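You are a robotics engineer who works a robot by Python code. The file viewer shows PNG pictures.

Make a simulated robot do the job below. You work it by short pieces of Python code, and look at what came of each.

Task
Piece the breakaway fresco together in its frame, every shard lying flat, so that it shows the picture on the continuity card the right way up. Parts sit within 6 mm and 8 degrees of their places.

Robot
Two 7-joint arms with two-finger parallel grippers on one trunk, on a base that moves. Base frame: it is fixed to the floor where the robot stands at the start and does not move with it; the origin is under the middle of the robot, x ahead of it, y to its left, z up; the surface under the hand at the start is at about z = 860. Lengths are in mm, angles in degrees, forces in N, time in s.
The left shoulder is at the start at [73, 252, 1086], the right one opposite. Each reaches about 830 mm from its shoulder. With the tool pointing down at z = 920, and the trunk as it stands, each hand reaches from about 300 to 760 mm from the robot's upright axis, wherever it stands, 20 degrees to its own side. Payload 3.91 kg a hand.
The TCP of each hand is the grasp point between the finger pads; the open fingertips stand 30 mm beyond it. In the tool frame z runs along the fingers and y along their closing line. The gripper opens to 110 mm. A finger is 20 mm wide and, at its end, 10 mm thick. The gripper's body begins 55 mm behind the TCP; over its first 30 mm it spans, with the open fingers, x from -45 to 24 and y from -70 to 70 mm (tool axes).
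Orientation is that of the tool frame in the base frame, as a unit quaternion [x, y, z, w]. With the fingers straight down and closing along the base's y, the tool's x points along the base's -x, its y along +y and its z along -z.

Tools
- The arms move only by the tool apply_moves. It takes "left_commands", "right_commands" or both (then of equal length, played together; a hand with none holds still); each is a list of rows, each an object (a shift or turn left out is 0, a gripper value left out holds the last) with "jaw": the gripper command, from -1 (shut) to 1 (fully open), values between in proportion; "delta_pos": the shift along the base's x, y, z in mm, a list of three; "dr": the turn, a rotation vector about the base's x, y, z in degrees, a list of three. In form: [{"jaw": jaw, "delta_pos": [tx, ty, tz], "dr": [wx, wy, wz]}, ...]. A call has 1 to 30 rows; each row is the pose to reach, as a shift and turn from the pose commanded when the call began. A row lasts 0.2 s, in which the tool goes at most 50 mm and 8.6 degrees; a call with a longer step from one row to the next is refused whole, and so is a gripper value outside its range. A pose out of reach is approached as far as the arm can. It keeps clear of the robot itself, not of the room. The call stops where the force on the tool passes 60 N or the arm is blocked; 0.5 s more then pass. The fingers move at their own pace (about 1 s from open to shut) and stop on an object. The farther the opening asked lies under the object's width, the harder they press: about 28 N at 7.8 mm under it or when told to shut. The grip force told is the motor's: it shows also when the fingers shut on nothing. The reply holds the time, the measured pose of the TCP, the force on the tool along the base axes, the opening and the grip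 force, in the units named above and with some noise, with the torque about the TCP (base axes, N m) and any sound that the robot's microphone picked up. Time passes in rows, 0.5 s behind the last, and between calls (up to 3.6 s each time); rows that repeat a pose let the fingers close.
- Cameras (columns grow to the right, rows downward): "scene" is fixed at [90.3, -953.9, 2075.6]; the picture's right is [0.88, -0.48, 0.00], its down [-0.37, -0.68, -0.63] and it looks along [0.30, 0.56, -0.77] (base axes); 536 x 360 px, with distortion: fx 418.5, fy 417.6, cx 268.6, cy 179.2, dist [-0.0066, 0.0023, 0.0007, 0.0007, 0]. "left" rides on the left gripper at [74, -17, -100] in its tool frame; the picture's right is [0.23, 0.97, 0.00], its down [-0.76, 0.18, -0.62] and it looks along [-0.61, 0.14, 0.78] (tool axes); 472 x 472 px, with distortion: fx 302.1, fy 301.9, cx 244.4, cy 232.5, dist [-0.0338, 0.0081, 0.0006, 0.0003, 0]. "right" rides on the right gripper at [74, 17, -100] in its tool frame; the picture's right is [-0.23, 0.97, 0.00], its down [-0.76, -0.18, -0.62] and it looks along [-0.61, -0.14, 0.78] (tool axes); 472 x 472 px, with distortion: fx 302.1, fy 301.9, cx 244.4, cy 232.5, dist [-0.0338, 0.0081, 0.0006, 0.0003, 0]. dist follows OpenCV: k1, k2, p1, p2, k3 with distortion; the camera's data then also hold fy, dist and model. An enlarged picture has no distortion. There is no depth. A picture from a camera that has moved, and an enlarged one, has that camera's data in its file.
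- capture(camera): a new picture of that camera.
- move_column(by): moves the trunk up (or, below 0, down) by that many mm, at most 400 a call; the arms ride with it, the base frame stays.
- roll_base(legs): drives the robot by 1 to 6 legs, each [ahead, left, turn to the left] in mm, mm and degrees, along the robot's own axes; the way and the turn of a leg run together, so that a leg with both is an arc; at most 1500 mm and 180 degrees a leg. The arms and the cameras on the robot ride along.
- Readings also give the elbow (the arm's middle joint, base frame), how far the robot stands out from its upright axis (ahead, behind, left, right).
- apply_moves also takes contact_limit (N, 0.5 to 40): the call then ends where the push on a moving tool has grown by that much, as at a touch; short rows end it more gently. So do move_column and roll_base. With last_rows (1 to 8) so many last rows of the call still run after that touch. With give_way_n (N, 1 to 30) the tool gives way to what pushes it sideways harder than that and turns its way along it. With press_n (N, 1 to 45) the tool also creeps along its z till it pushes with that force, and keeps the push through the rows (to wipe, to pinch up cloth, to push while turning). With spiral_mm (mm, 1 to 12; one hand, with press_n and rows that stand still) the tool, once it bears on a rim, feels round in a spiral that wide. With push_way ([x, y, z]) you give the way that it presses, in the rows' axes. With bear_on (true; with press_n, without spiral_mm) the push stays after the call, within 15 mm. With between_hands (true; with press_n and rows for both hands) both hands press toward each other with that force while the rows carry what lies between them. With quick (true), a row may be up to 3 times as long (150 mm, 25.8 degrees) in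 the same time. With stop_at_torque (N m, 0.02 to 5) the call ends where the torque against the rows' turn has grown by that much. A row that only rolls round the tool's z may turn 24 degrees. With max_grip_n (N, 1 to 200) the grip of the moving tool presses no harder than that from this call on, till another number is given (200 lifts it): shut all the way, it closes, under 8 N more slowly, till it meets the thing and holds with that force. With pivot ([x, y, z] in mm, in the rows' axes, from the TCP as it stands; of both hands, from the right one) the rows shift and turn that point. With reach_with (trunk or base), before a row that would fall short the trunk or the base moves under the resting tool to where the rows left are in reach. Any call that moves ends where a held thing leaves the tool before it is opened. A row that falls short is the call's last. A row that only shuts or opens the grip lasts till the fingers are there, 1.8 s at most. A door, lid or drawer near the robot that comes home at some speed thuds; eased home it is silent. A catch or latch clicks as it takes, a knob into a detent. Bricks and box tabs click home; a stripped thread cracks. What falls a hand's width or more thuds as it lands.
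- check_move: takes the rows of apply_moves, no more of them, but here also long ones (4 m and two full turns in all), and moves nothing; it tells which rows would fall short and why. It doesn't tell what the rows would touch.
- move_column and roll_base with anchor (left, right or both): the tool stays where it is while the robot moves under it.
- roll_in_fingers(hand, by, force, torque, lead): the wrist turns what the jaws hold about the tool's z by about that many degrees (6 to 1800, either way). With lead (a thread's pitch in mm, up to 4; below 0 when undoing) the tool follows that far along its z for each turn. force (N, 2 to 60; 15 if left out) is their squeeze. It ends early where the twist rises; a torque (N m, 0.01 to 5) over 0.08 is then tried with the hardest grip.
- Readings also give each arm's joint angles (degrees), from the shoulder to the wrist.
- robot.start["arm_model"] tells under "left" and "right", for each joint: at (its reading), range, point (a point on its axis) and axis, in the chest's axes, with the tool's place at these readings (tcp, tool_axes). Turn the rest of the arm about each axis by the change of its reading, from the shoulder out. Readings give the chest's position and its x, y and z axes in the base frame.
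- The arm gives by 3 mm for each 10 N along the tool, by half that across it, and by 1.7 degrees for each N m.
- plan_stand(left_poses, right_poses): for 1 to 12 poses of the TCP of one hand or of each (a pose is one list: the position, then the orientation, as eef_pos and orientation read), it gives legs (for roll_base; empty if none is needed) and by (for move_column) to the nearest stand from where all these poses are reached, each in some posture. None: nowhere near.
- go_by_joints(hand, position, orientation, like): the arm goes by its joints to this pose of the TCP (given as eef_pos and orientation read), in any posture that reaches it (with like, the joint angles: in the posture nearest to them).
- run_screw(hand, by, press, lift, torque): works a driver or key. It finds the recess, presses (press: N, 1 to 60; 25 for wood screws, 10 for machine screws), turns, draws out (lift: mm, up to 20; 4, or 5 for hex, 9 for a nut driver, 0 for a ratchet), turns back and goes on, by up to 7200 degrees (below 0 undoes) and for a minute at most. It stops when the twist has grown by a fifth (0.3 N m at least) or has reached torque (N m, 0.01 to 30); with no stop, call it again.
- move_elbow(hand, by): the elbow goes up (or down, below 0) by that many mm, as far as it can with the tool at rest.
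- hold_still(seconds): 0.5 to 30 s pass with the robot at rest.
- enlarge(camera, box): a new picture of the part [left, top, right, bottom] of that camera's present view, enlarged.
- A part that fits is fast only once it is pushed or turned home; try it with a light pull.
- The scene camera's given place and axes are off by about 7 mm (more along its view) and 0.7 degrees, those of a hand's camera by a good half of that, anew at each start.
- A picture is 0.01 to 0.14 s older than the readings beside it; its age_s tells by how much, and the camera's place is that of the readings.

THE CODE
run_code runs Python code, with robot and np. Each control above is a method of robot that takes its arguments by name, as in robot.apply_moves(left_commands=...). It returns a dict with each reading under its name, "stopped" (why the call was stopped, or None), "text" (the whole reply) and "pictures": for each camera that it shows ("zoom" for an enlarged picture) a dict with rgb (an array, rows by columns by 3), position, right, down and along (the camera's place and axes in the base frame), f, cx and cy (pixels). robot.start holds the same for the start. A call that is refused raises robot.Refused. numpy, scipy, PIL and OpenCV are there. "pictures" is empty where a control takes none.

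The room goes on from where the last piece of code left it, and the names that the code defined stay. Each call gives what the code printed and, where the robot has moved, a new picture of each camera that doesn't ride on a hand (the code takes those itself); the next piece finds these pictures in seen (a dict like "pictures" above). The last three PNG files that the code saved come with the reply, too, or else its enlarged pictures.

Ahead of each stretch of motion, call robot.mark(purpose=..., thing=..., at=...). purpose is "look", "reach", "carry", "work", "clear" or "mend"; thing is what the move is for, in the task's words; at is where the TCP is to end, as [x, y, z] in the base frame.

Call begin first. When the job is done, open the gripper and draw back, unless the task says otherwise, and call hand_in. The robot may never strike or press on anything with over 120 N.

Request:
begin()

```text
The code runs in /workdir/runs/start0.
t: 0.0
left_eef_pos: [440.8, 196.2, 1123.5]
left_orientation: [-0.001, 1.0, 0.001, 0.001]
left_wrist_force: [-0.2, 0.2, 0.7]
left_moment: [-0.01, -0.01, 0.02]
left_width: 109.7
left_finger_force: 0.0
left_joint angles: [137.3, 40.5, -70.1, 105.3, 112.2, -115.2, 72.1]
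left_elbow: [330.7, 445.7, 1175.1]
right_eef_pos: [391.4, -181.3, 1159.1]
right_orientation: [0.0, 1.0, 0.001, 0.0]
right_wrist_force: [0.3, -0.3, -0.4]
right_moment: [0.0, -0.02, 0.03]
right_width: 109.8
right_finger_force: 0.0
right_joint angles: [144.1, 40.1, -69.6, 109.5, -58.5, 115.2, -100.0]
right_elbow: [315.9, -445.8, 1202.4]
trunk travel left (down, up): [-350.0, 164.0]
robot x, y, heading: [-3.5, -2.3, -0.0]
stands out: [487.0, 306.0, 521.0, 517.0]
chest position: [55.7, -0.0, 1096.4]
chest axes: [[0.8595, 0.0, -0.5112], [0.0, 1.0, 0.0], [0.5112, 0.0, 0.8595]]
at 0 s; pictures: scene
```

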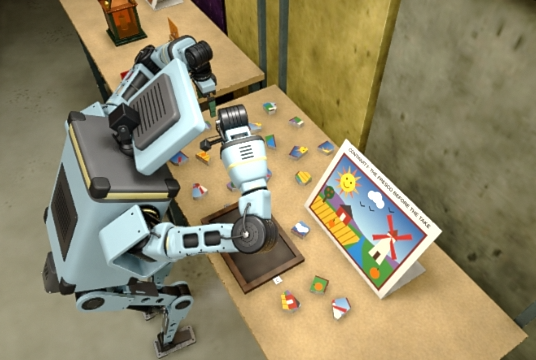

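```python
from PIL import Image
import cv2, json
def save(p,name,s=1):
    im=Image.fromarray(np.asarray(p['rgb']).astype(np.uint8))
    if s!=1: im=im.resize((int(im.width*s),int(im.height*s)),Image.LANCZOS)
    im.save(name)
print(robot.start.keys())
print({k:v for k,v in robot.start['pictures']['scene'].items() if k!='rgb'})
L0=robot.capture(camera='left')['pictures']['left']
R0=robot.capture(camera='right')['pictures']['right']
print({k:v for k,v in L0.items() if k!='rgb'})
save(L0,'L0.png',2);save(R0,'R0.png',2)
z=robot.enlarge(camera='scene',box=[150,80,450,340])['pictures']['zoom']
print(z['rgb'].shape,{k:v for k,v in z.items() if k!='rgb'})
save(z,'z.png',1)
```

```text
dict_keys(['stopped', 'text', 't', 'left_eef_pos', 'left_orientation', 'left_wrist_force', 'left_moment', 'left_width', 'left_finger_force', 'left_joint angles', 'left_elbow', 'right_eef_pos', 'right_orientation', 'right_wrist_force', 'right_moment', 'right_width', 'right_finger_force', 'right_joint angles', 'right_elbow', 'trunk travel left (down, up)', 'robot x, y, heading', 'stands out', 'chest position', 'chest axes', 'pictures', 'arm_model'])
{'position': array([  90.3, -953.9, 2075.6]), 'right': array([ 0.8798, -0.4753,  0.    ]), 'down': array([-0.3673, -0.6798, -0.6348]), 'along': array([ 0.3017,  0.5585, -0.7727]), 'f': 418.5, 'cx': 268.6, 'cy': 179.2, 'fy': 417.6, 'dist': array([-0.0066,  0.0023,  0.0007,  0.0007,  0.    ]), 'model': 'radial', 'age_s': 0.091}
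{'position': array([ 368.1,  177.6, 1224.6]), 'right': array([-0.2288,  0.9735,  0.0014]), 'down': array([0.7615, 0.1781, 0.6233]), 'along': array([ 0.6065,  0.1437, -0.782 ]), 'f': 302.1, 'cx': 244.4, 'cy': 232.5, 'fy': 301.9, 'dist': array([-0.0338,  0.0081,  0.0006,  0.0003,  0.    ]), 'model': 'radial', 'age_s': 0.044}
(357, 536, 3) {'position': array([  90.3, -953.9, 2075.6]), 'right': array([ 0.8798, -0.4753,  0.    ]), 'down': array([-0.3673, -0.6798, -0.6348]), 'along': array([ 0.3017,  0.5585, -0.7727]), 'f': 573.2, 'cx': 224.9, 'cy': 136.3, 'age_s': 0.091}
at 0 s; pictures: L0.png, R0.png, z.png
```

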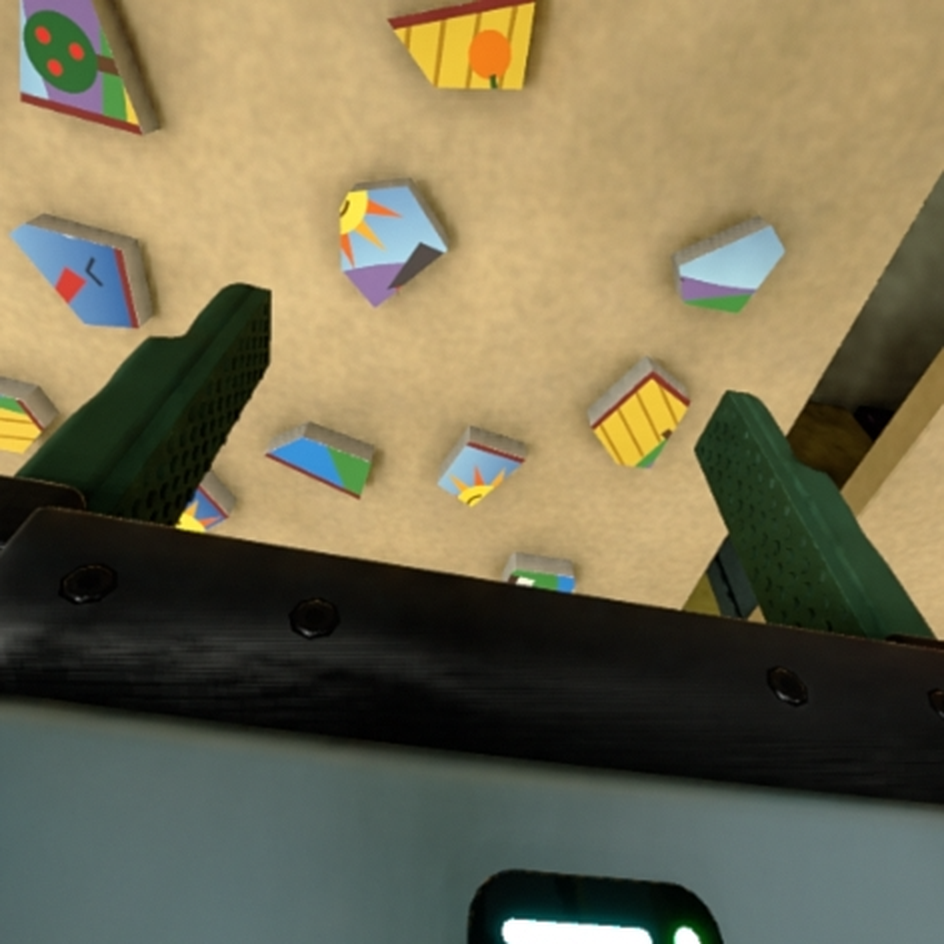

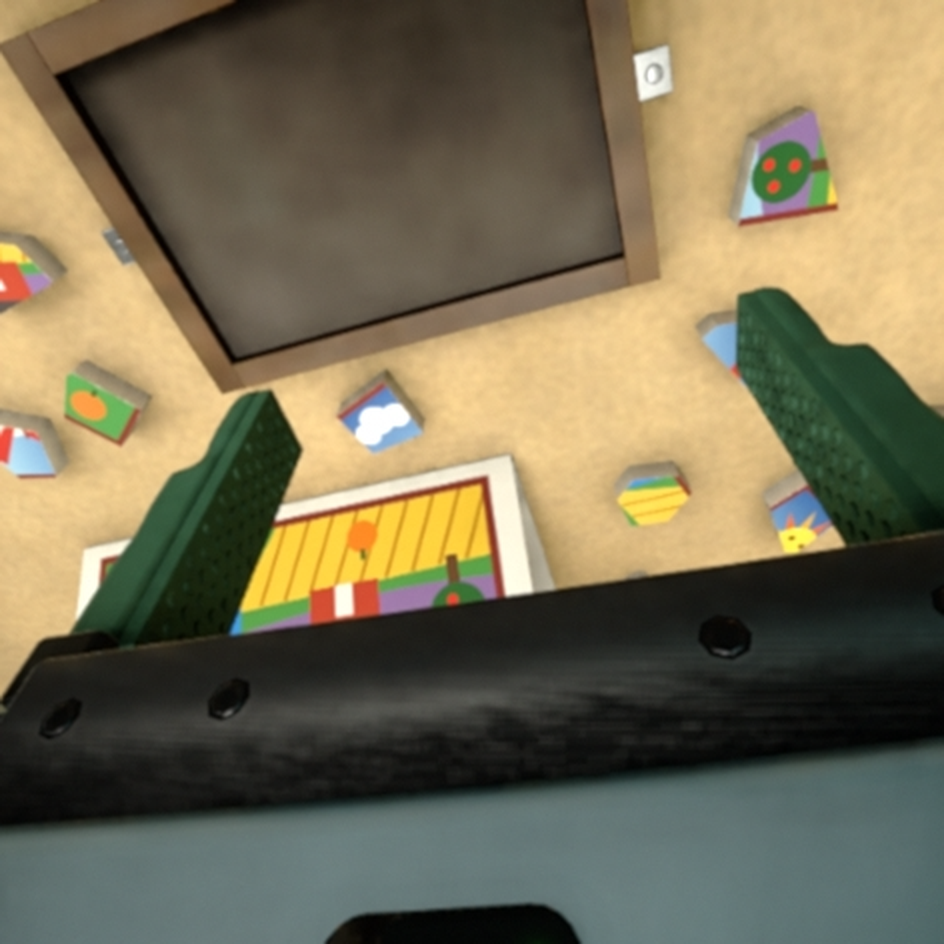

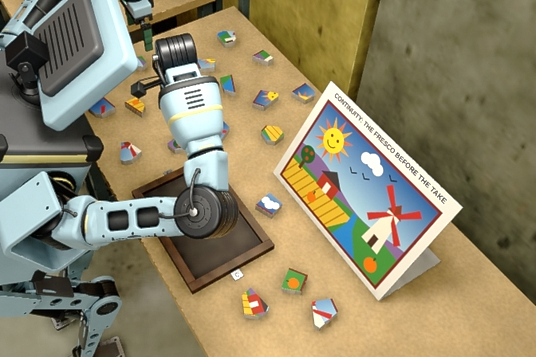

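```python
zc=robot.enlarge(camera='scene',box=[295,130,455,300])['pictures']['zoom']
print(zc['rgb'].shape,{k:v for k,v in zc.items() if k!='rgb'})
save(zc,'zc.png',2)
z2=robot.enlarge(camera='scene',box=[160,85,350,210])['pictures']['zoom']
save(z2,'z2.png',2)
z3=robot.enlarge(camera='scene',box=[180,200,370,330])['pictures']['zoom']
save(z3,'z3.png',2)
```

```text
(357, 536, 3) {'position': array([  90.3, -953.9, 2075.6]), 'right': array([ 0.8798, -0.4753,  0.    ]), 'down': array([-0.3673, -0.6798, -0.6348]), 'along': array([ 0.3017,  0.5585, -0.7727]), 'f': 877.5, 'cx': 44.7, 'cy': 103.4, 'age_s': 0.091}
at 0 s; pictures: zc.png, z2.png, z3.png
```

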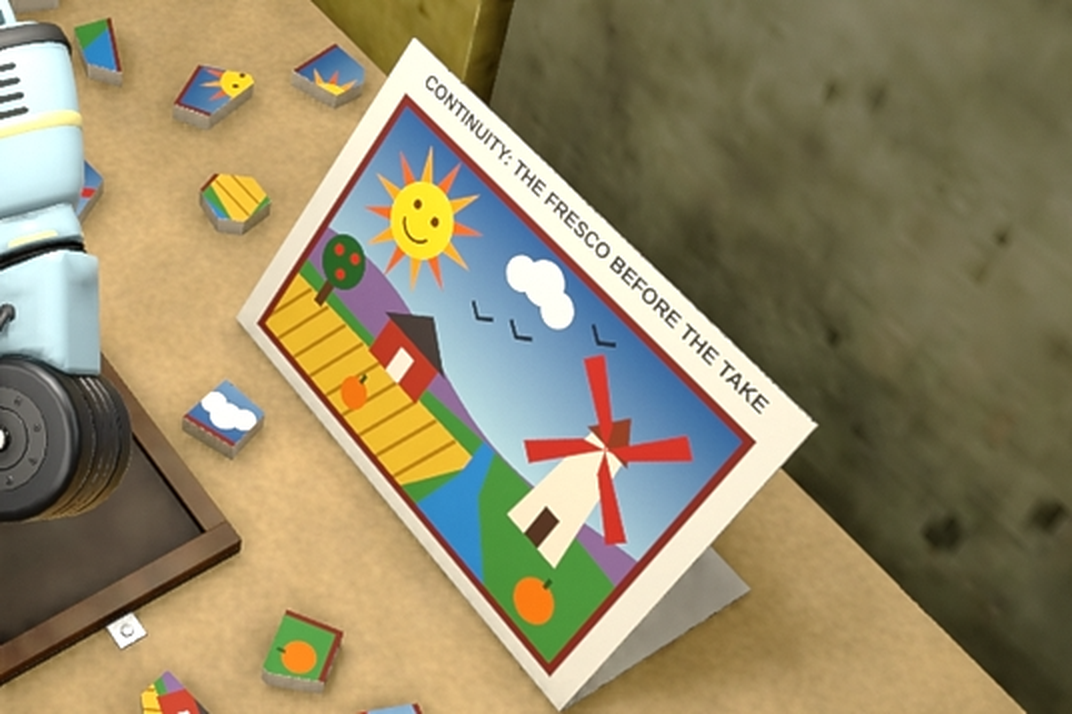

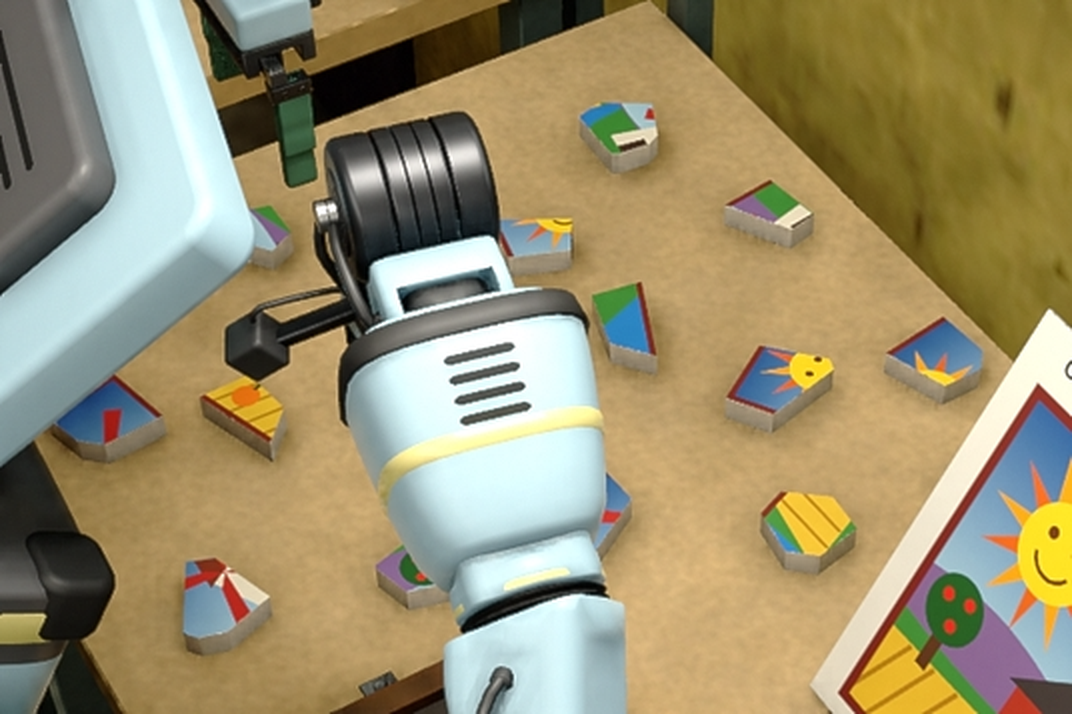

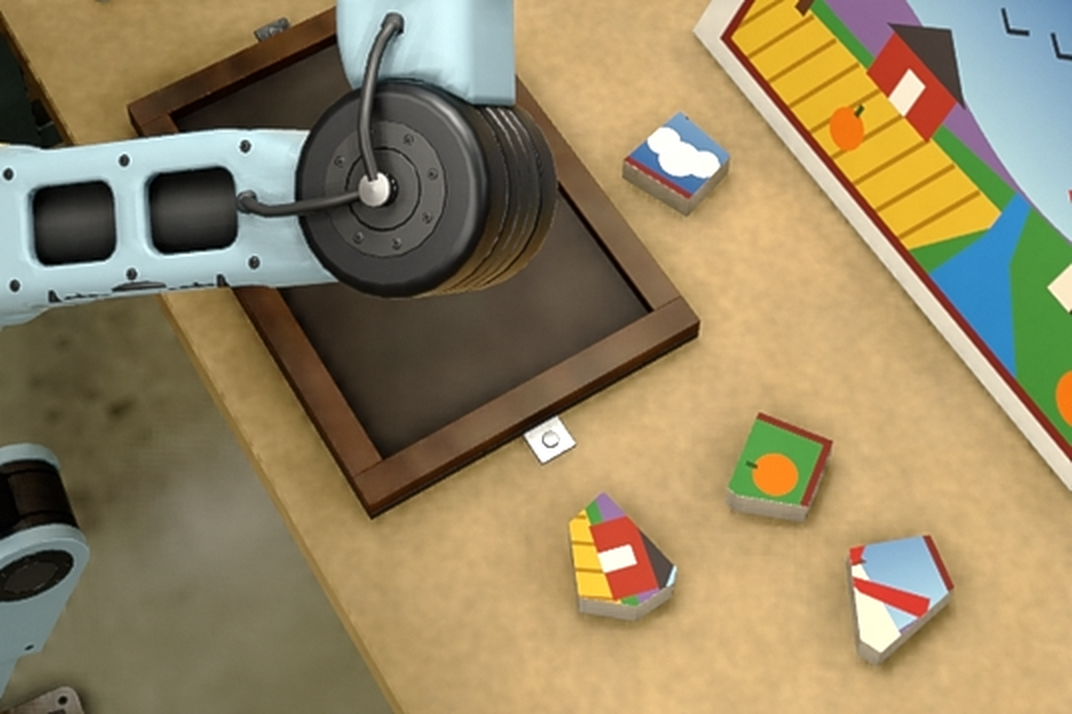

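```python
import time, pickle
def proj(p,X):
    X=np.asarray(X,float); d=X-p['position']
    x=d@p['right'];y=d@p['down'];z=d@p['along']
    u=x/z;v=y/z
    if 'dist' in p and p['dist'] is not None:
        k1,k2,p1,p2,k3=p['dist'];r2=u*u+v*v;g=1+k1*r2+k2*r2*r2+k3*r2**3
        u,v=u*g+2*p1*u*v+p2*(r2+2*u*u),v*g+p1*(r2+2*v*v)+2*p2*u*v
    return np.stack([p['cx']+p['f']*u,p['cy']+p.get('fy',p['f'])*v],-1)
def ray(p,uv):
    uv=np.asarray(uv,float);sh=uv.shape;uv=uv.reshape(-1,2)
    if 'dist' in p and p['dist'] is not None:
        K=np.array([[p['f'],0,p['cx']],[0,p.get('fy',p['f']),p['cy']],[0,0,1]])
        n=cv2.undistortPoints(uv.reshape(-1,1,2),K,np.array(p['dist'],float)).reshape(-1,2)
    else:
        n=(uv-[p['cx'],p['cy']])/p['f']
    d=n[:,:1]*p['right']+n[:,1:]*p['down']+p['along']
    return d.reshape(sh[:-1]+(3,))
def back(p,uv,z):
    d=ray(p,uv);t=(z-p['position'][2])/d[...,2]
    return p['position']+d*t[...,None]
def mosaic(cam,box,S,W=536,H=357):
    # one big pinhole picture, S times enlarged, from tiles
    l,t,r,b=box
    w=W/S;h=H/S
    nx=int(np.ceil((r-l-w)/(w*0.9)))+1;ny=int(np.ceil((b-t-h)/(h*0.9)))+1
    tiles=[]
    for y in np.linspace(t,b-h,ny):
        for x in np.linspace(l,r-w,nx):
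            tiles.append(robot.enlarge(camera=cam,box=[float(x),float(y),float(x+w),float(y+h)])['pictures']['zoom'])
    return tiles
def stitch(tiles):
    F=np.median([t['f'] for t in tiles])
    us=[];vs=[]
    for t in tiles:
        H,W=t['rgb'].shape[:2]
        us+=[(0-t['cx'])/t['f']*F,(W-1-t['cx'])/t['f']*F];vs+=[(0-t['cy'])/t['f']*F,(H-1-t['cy'])/t['f']*F]
    u0,v0=np.floor(min(us)),np.floor(min(vs));WW=int(max(us)-u0)+1;HH=int(max(vs)-v0)+1
    acc=np.zeros((HH,WW,3),np.float32);ws=np.zeros((HH,WW),np.float32)
    for t in tiles:
        H,W=t['rgb'].shape[:2];s=F/t['f']
        M=np.array([[s,0,-t['cx']*s-u0],[0,s,-t['cy']*s-v0]])
        yy,xx=np.mgrid[:H,:W];w=(np.minimum(np.minimum(xx,W-1-xx),np.minimum(yy,H-1-yy))+0.01).astype(np.float32)
        a=cv2.warpAffine(t['rgb'].astype(np.float32),M,(WW,HH),flags=cv2.INTER_CUBIC,borderMode=cv2.BORDER_REPLICATE);w=cv2.warpAffine(w,M,(WW,HH))
        acc+=a*w[...,None];ws+=w
    o={k:tiles[0][k] for k in('position','right','down','along')}
    o.update(rgb=np.clip(acc/np.maximum(ws,1e-6)[...,None],0,255).astype(np.uint8),f=F,cx=-u0,cy=-v0)
    return o
t0=time.time()
T=mosaic('scene',[160,85,450,330],6)
print(len(T),time.time()-t0,[ (t['f'],t['rgb'].shape) for t in T[:4]])
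SM=stitch(T);print(SM['rgb'].shape,SM['f'],SM['cx'],SM['cy'])
save(SM,'SM.png')
print(robot.capture(camera='scene')['text'])
```

```text
20 11.46035623550415 [(2503.1, (357, 536, 3)), (2503.1, (357, 536, 3)), (2503.1, (357, 536, 3)), (2499.7, (357, 536, 3))]
(1472, 1740, 3) 2506.5 652.0 567.0
taken
at 0 s; pictures: SM.png
```

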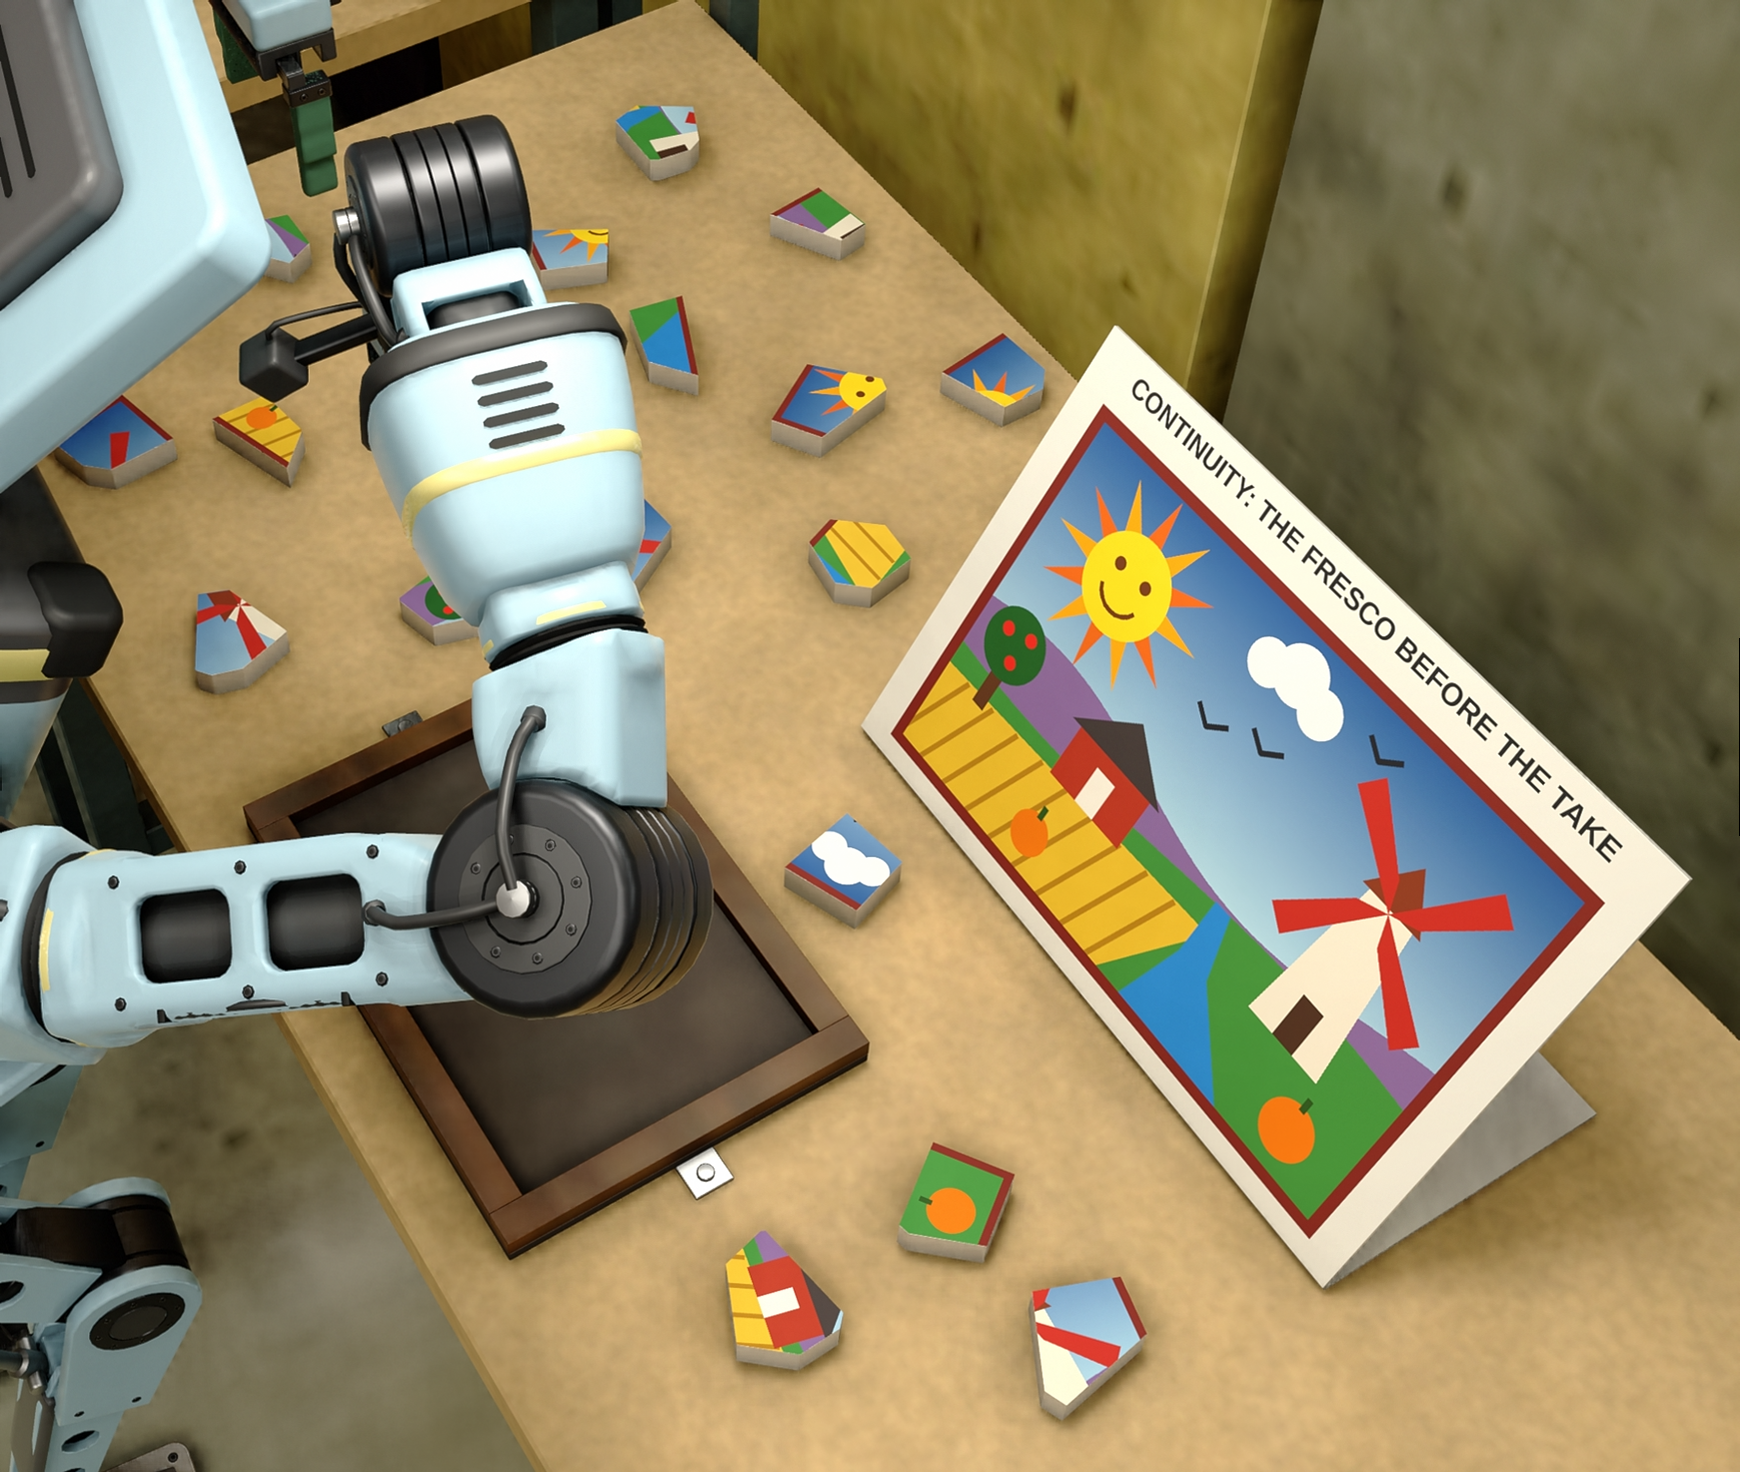

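```python
t0=time.time()
z=robot.enlarge(camera='left',box=[0,0,118,118])['pictures']['zoom'];print(z['rgb'].shape,z['f'])
TL=mosaic('left',[0,0,472,330],4,472,472);LM=stitch(TL)
TR=mosaic('right',[0,0,472,330],4,472,472);RM=stitch(TR)
print(time.time()-t0,LM['rgb'].shape,RM['rgb'].shape)
save(LM,'LM.png');save(RM,'RM.png')
```

```text
(472, 472, 3) 1142.5
27.04307770729065 (1317, 1880, 3) (1317, 1880, 3)
at 0 s; pictures: LM.png, RM.png
```

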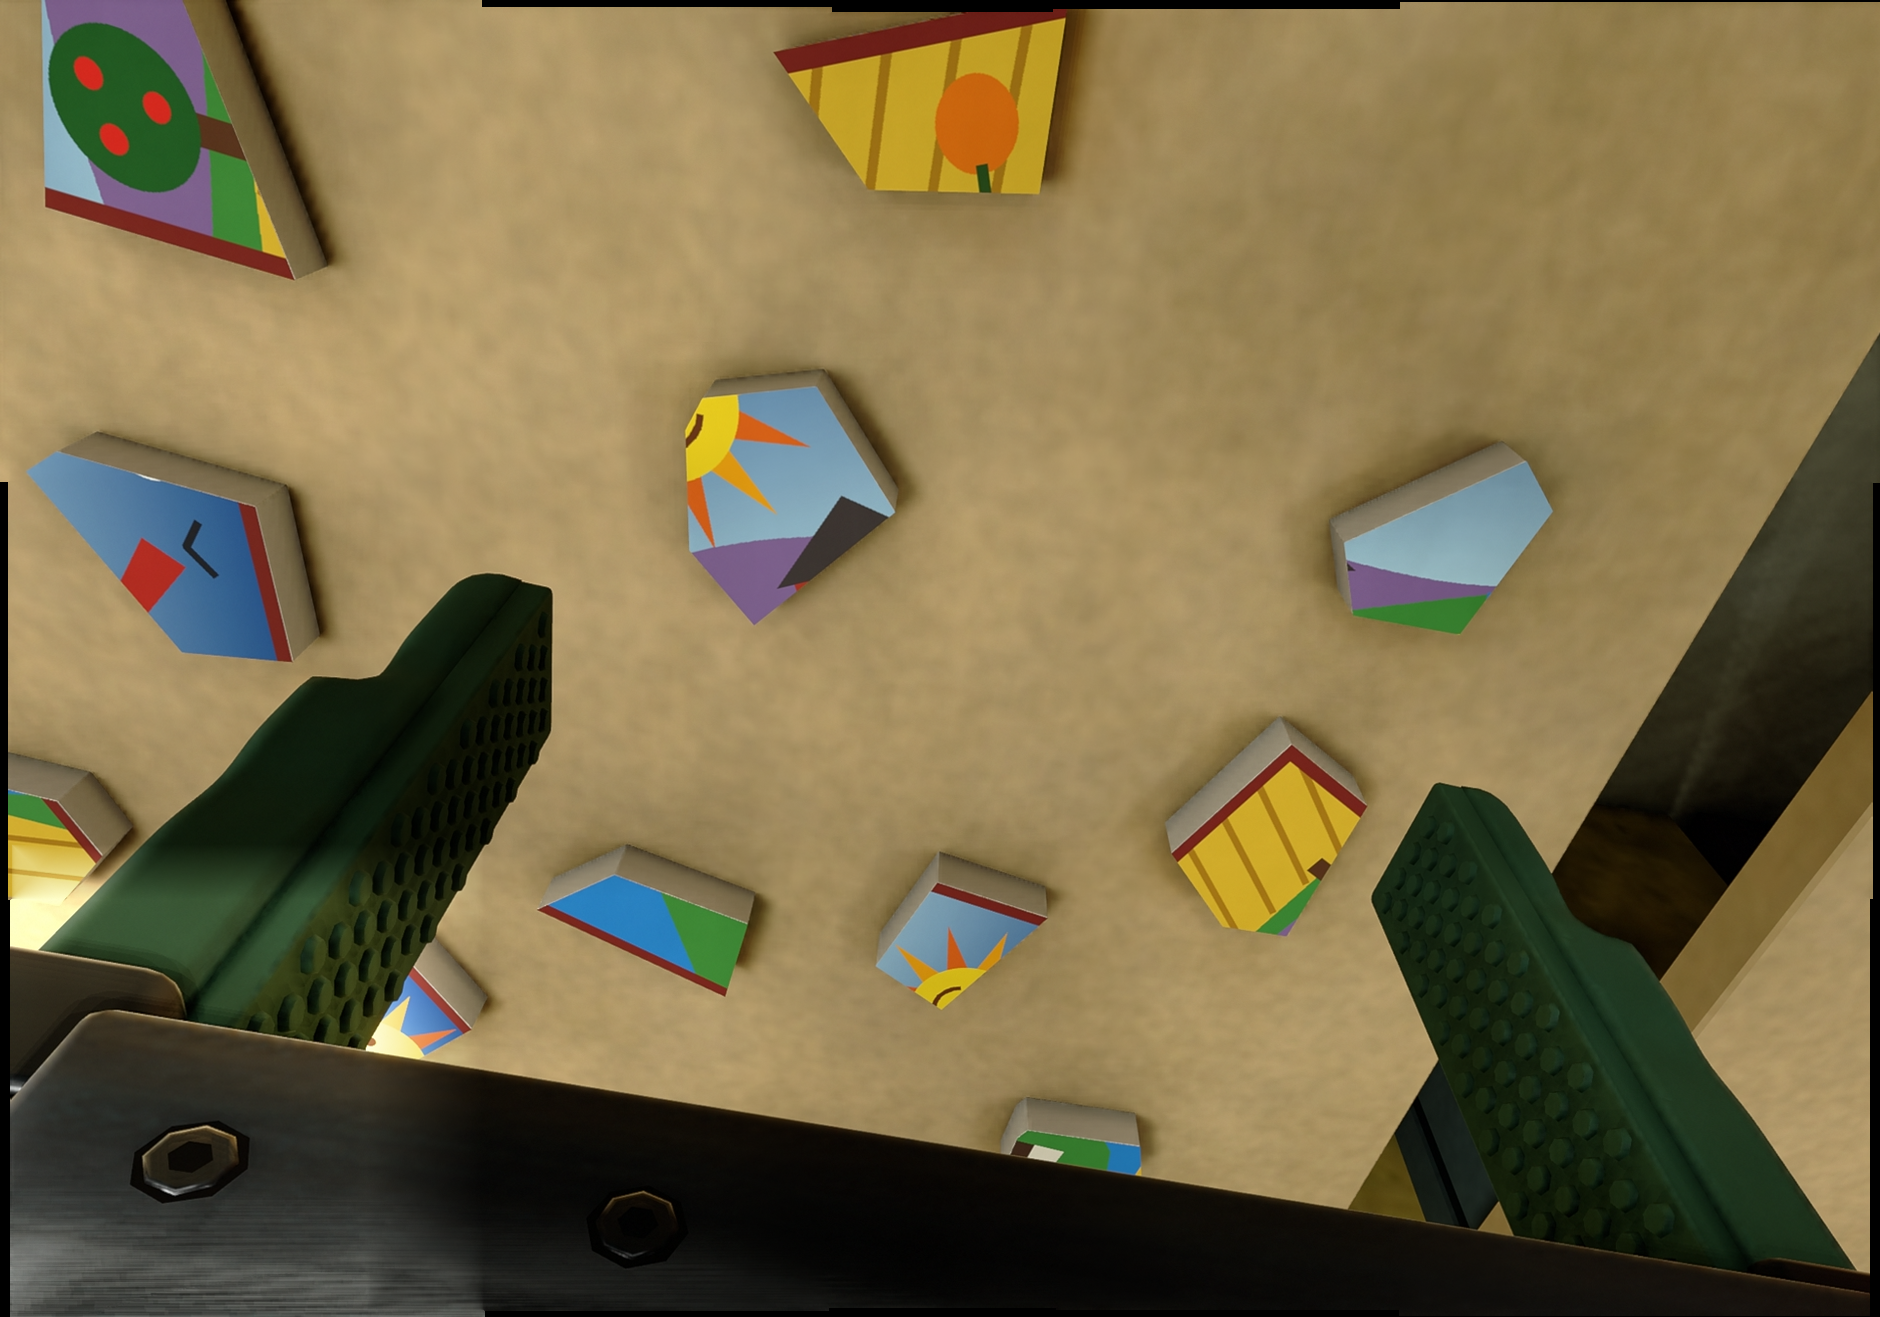

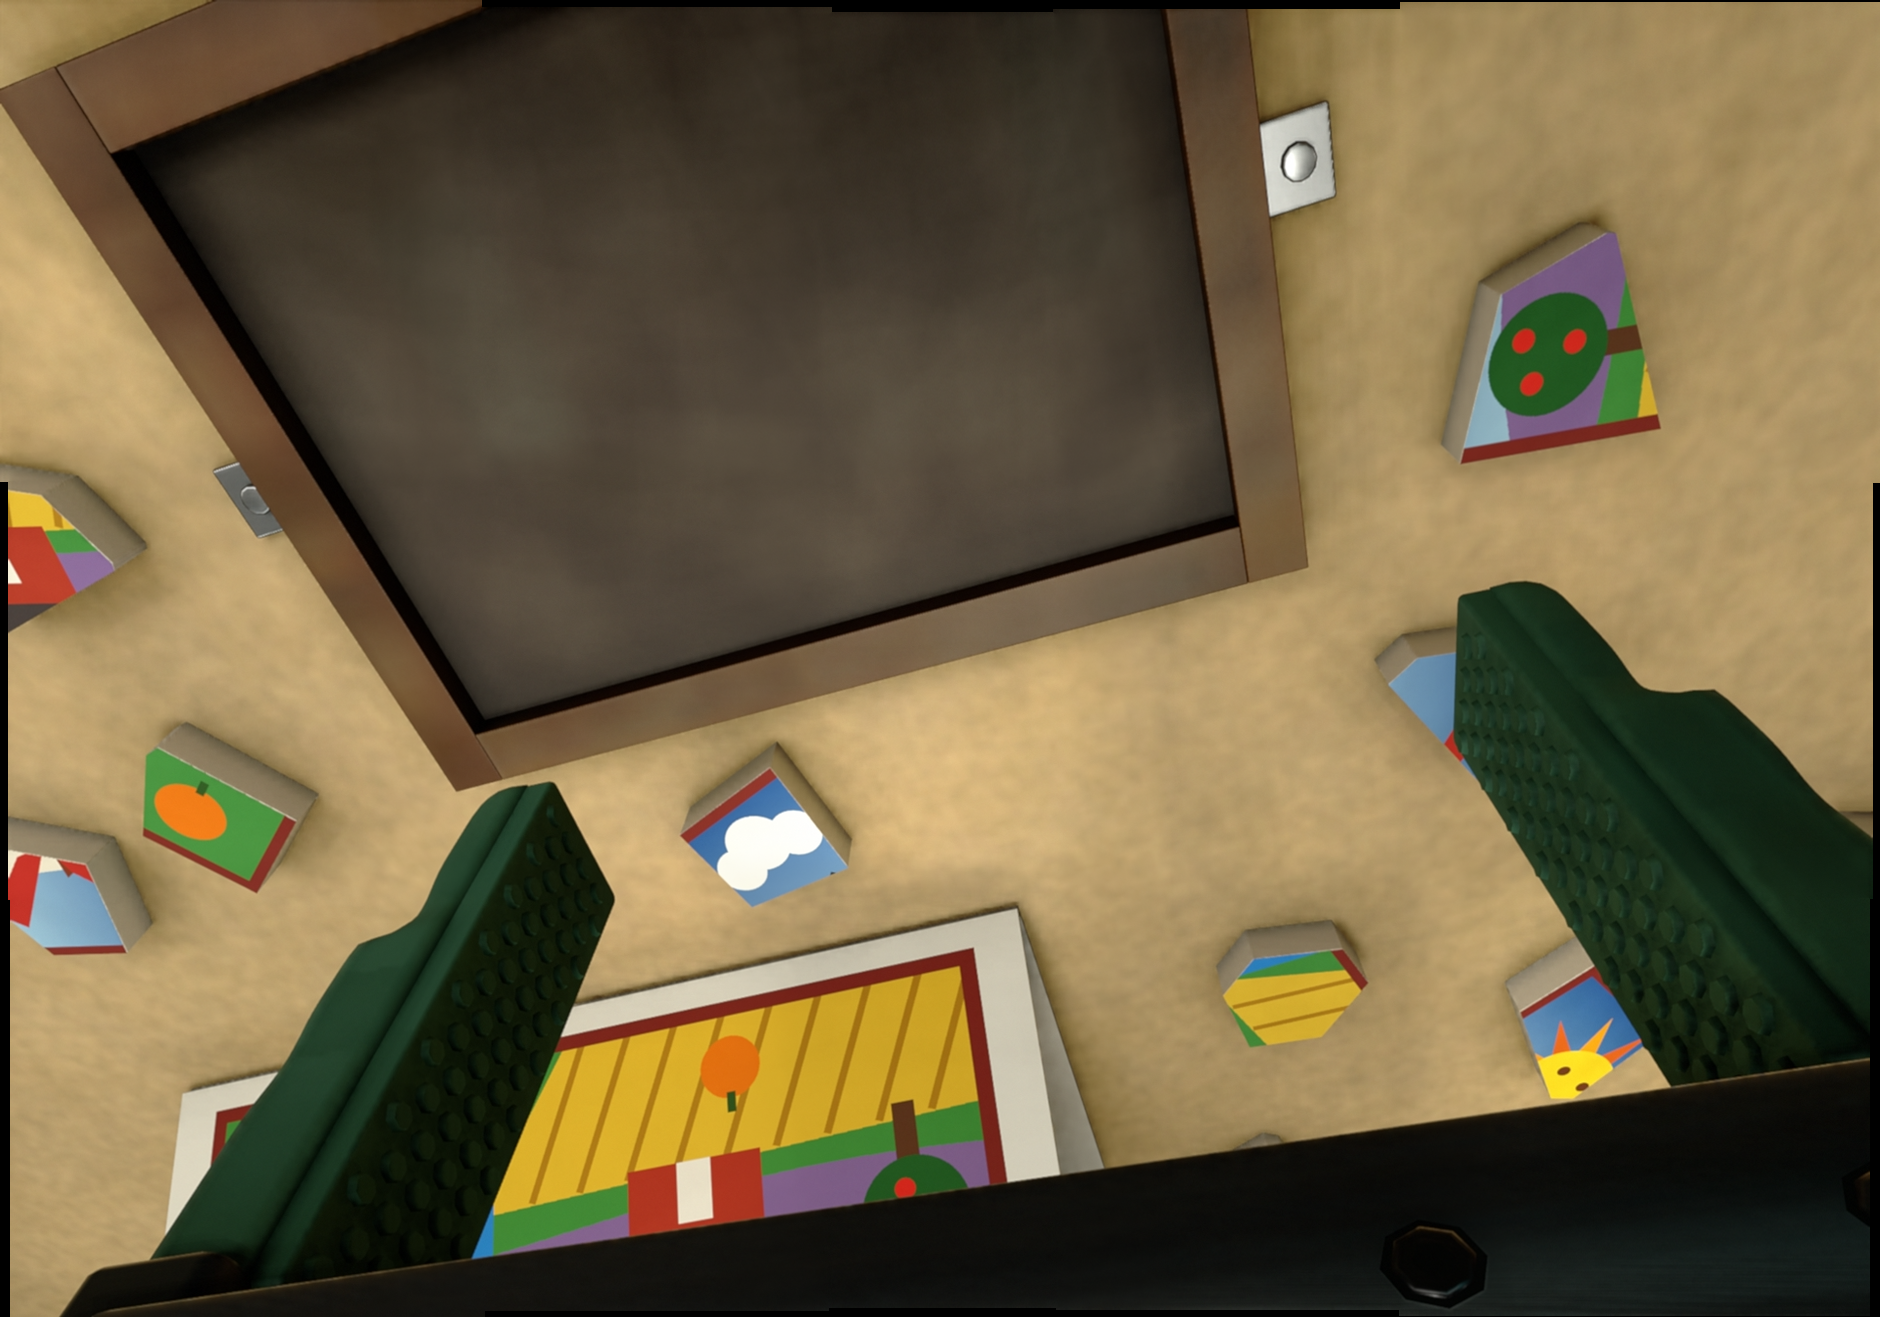

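```python
def tri(obs):
    A=np.zeros((3,3));b=np.zeros(3)
    for p,uv in obs:
        d=ray(p,uv);d=d/np.linalg.norm(d);M=np.eye(3)-np.outer(d,d);A+=M;b+=M@p['position']
    X=np.linalg.solve(A,b)
    e=[np.linalg.norm(np.cross(X-p['position'],ray(p,uv)/np.linalg.norm(ray(p,uv)))) for p,uv in obs]
    return X.round(1),np.round(e,1)
print('frame far right',tri([(SM,(869,1044)),(RM,(457,791))]))
print('frame near right',tri([(SM,(511,1243)),(RM,(-2,90))]))
print('cloud',tri([(SM,(785,868)),(RM,(772,769))]),tri([(SM,(855,908)),(RM,(681,835))]))
print('green',tri([(SM,(1014,1175)),(RM,(257,892))]),tri([(SM,(934,1143)),(RM,(295,822))]))
print('tree',tri([(LM,(295,279)),(RM,(1660,428))]),tri([(LM,(45,207)),(RM,(1461,463))]))
print('river',tri([(LM,(726,996)),(SM,(682,296))]),tri([(LM,(538,909)),(SM,(698,373))]))
print('pumpkin',tri([(LM,(774,52)),(SM,(289,468))]))
print('card corner',tri([(RM,(1018,907)),(SM,(862,727))]),tri([(RM,(974,949)),(SM,(891,734))]))
print('tab',tri([(RM,(214,470)),(SM,(696,1198))]),tri([(RM,(258,537)),(SM,(733,1178))]))
def ortho(p,z,x0,x1,y0,y1,s):
    # image: up=+x, right=-y
    xs=x1-(np.arange(int((x1-x0)*s))+.5)/s;ys=y1-(np.arange(int((y1-y0)*s))+.5)/s
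    X,Y=np.meshgrid(xs,ys,indexing='ij')
    uv=proj(p,np.stack([X,Y,np.full_like(X,z)],-1)).astype(np.float32)
    return cv2.remap(p['rgb'],uv[...,0],uv[...,1],cv2.INTER_LINEAR)
def grid(im,x0,x1,y0,y1,s,st=100):
    im=im.copy()
    for x in range(int(np.ceil(x0/st))*st,int(x1),st):
        v=int((x1-x)*s);cv2.line(im,(0,v),(im.shape[1],v),(255,255,255),1);cv2.putText(im,str(x),(2,v-2),0,0.5,(0,255,255),1)
    for y in range(int(np.ceil(y0/st))*st,int(y1),st):
        u=int((y1-y)*s);cv2.line(im,(u,0),(u,im.shape[0]),(255,255,255),1);cv2.putText(im,str(y),(u+2,14),0,0.5,(0,255,255),1)
    return im
B=(200,900,-600,520)
for n,p in(('oS',SM),('oL',LM),('oR',RM)):
    Image.fromarray(grid(ortho(p,878,*B,1.4),*B,1.4)).save(n+'.png')
```

```text
frame far right (array([ 512.6, -424.6,  858.2]), array([2.5, 2.5]))
frame near right (array([ 282.6, -435.6,  860.7]), array([4.9, 4.9]))
cloud (array([ 533.6, -300.7,  851.1]), array([4.2, 4.2])) (array([ 552.4, -345.9,  856.9]), array([3.7, 3.7]))
green (array([ 536.8, -528.3,  863.4]), array([2.1, 2.1])) (array([ 509.8, -492.9,  862.6]), array([1.7, 1.7]))
tree (array([466.8,  17.5, 880.3]), array([2.6, 2.6])) (array([464. , -42.2, 880.1]), array([2.3, 2.3]))
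river (array([713.6, 148. , 844.8]), array([7.9, 7.9])) (array([682.7,  71. , 849.3]), array([5.3, 5.3]))
pumpkin (array([396.4, 127.8, 840.2]), array([5.9, 5.9]))
card corner (array([ 635.5, -222.6,  832.4]), array([7.1, 7.1])) (array([ 641.2, -244.8,  849.3]), array([7.5, 7.5]))
tab (array([ 386.2, -452.7,  842.5]), array([1.2, 1.2])) (array([ 409.8, -452. ,  842.1]), array([0.5, 0.5]))
at 0 s; pictures: oS.png, oL.png, oR.png
```

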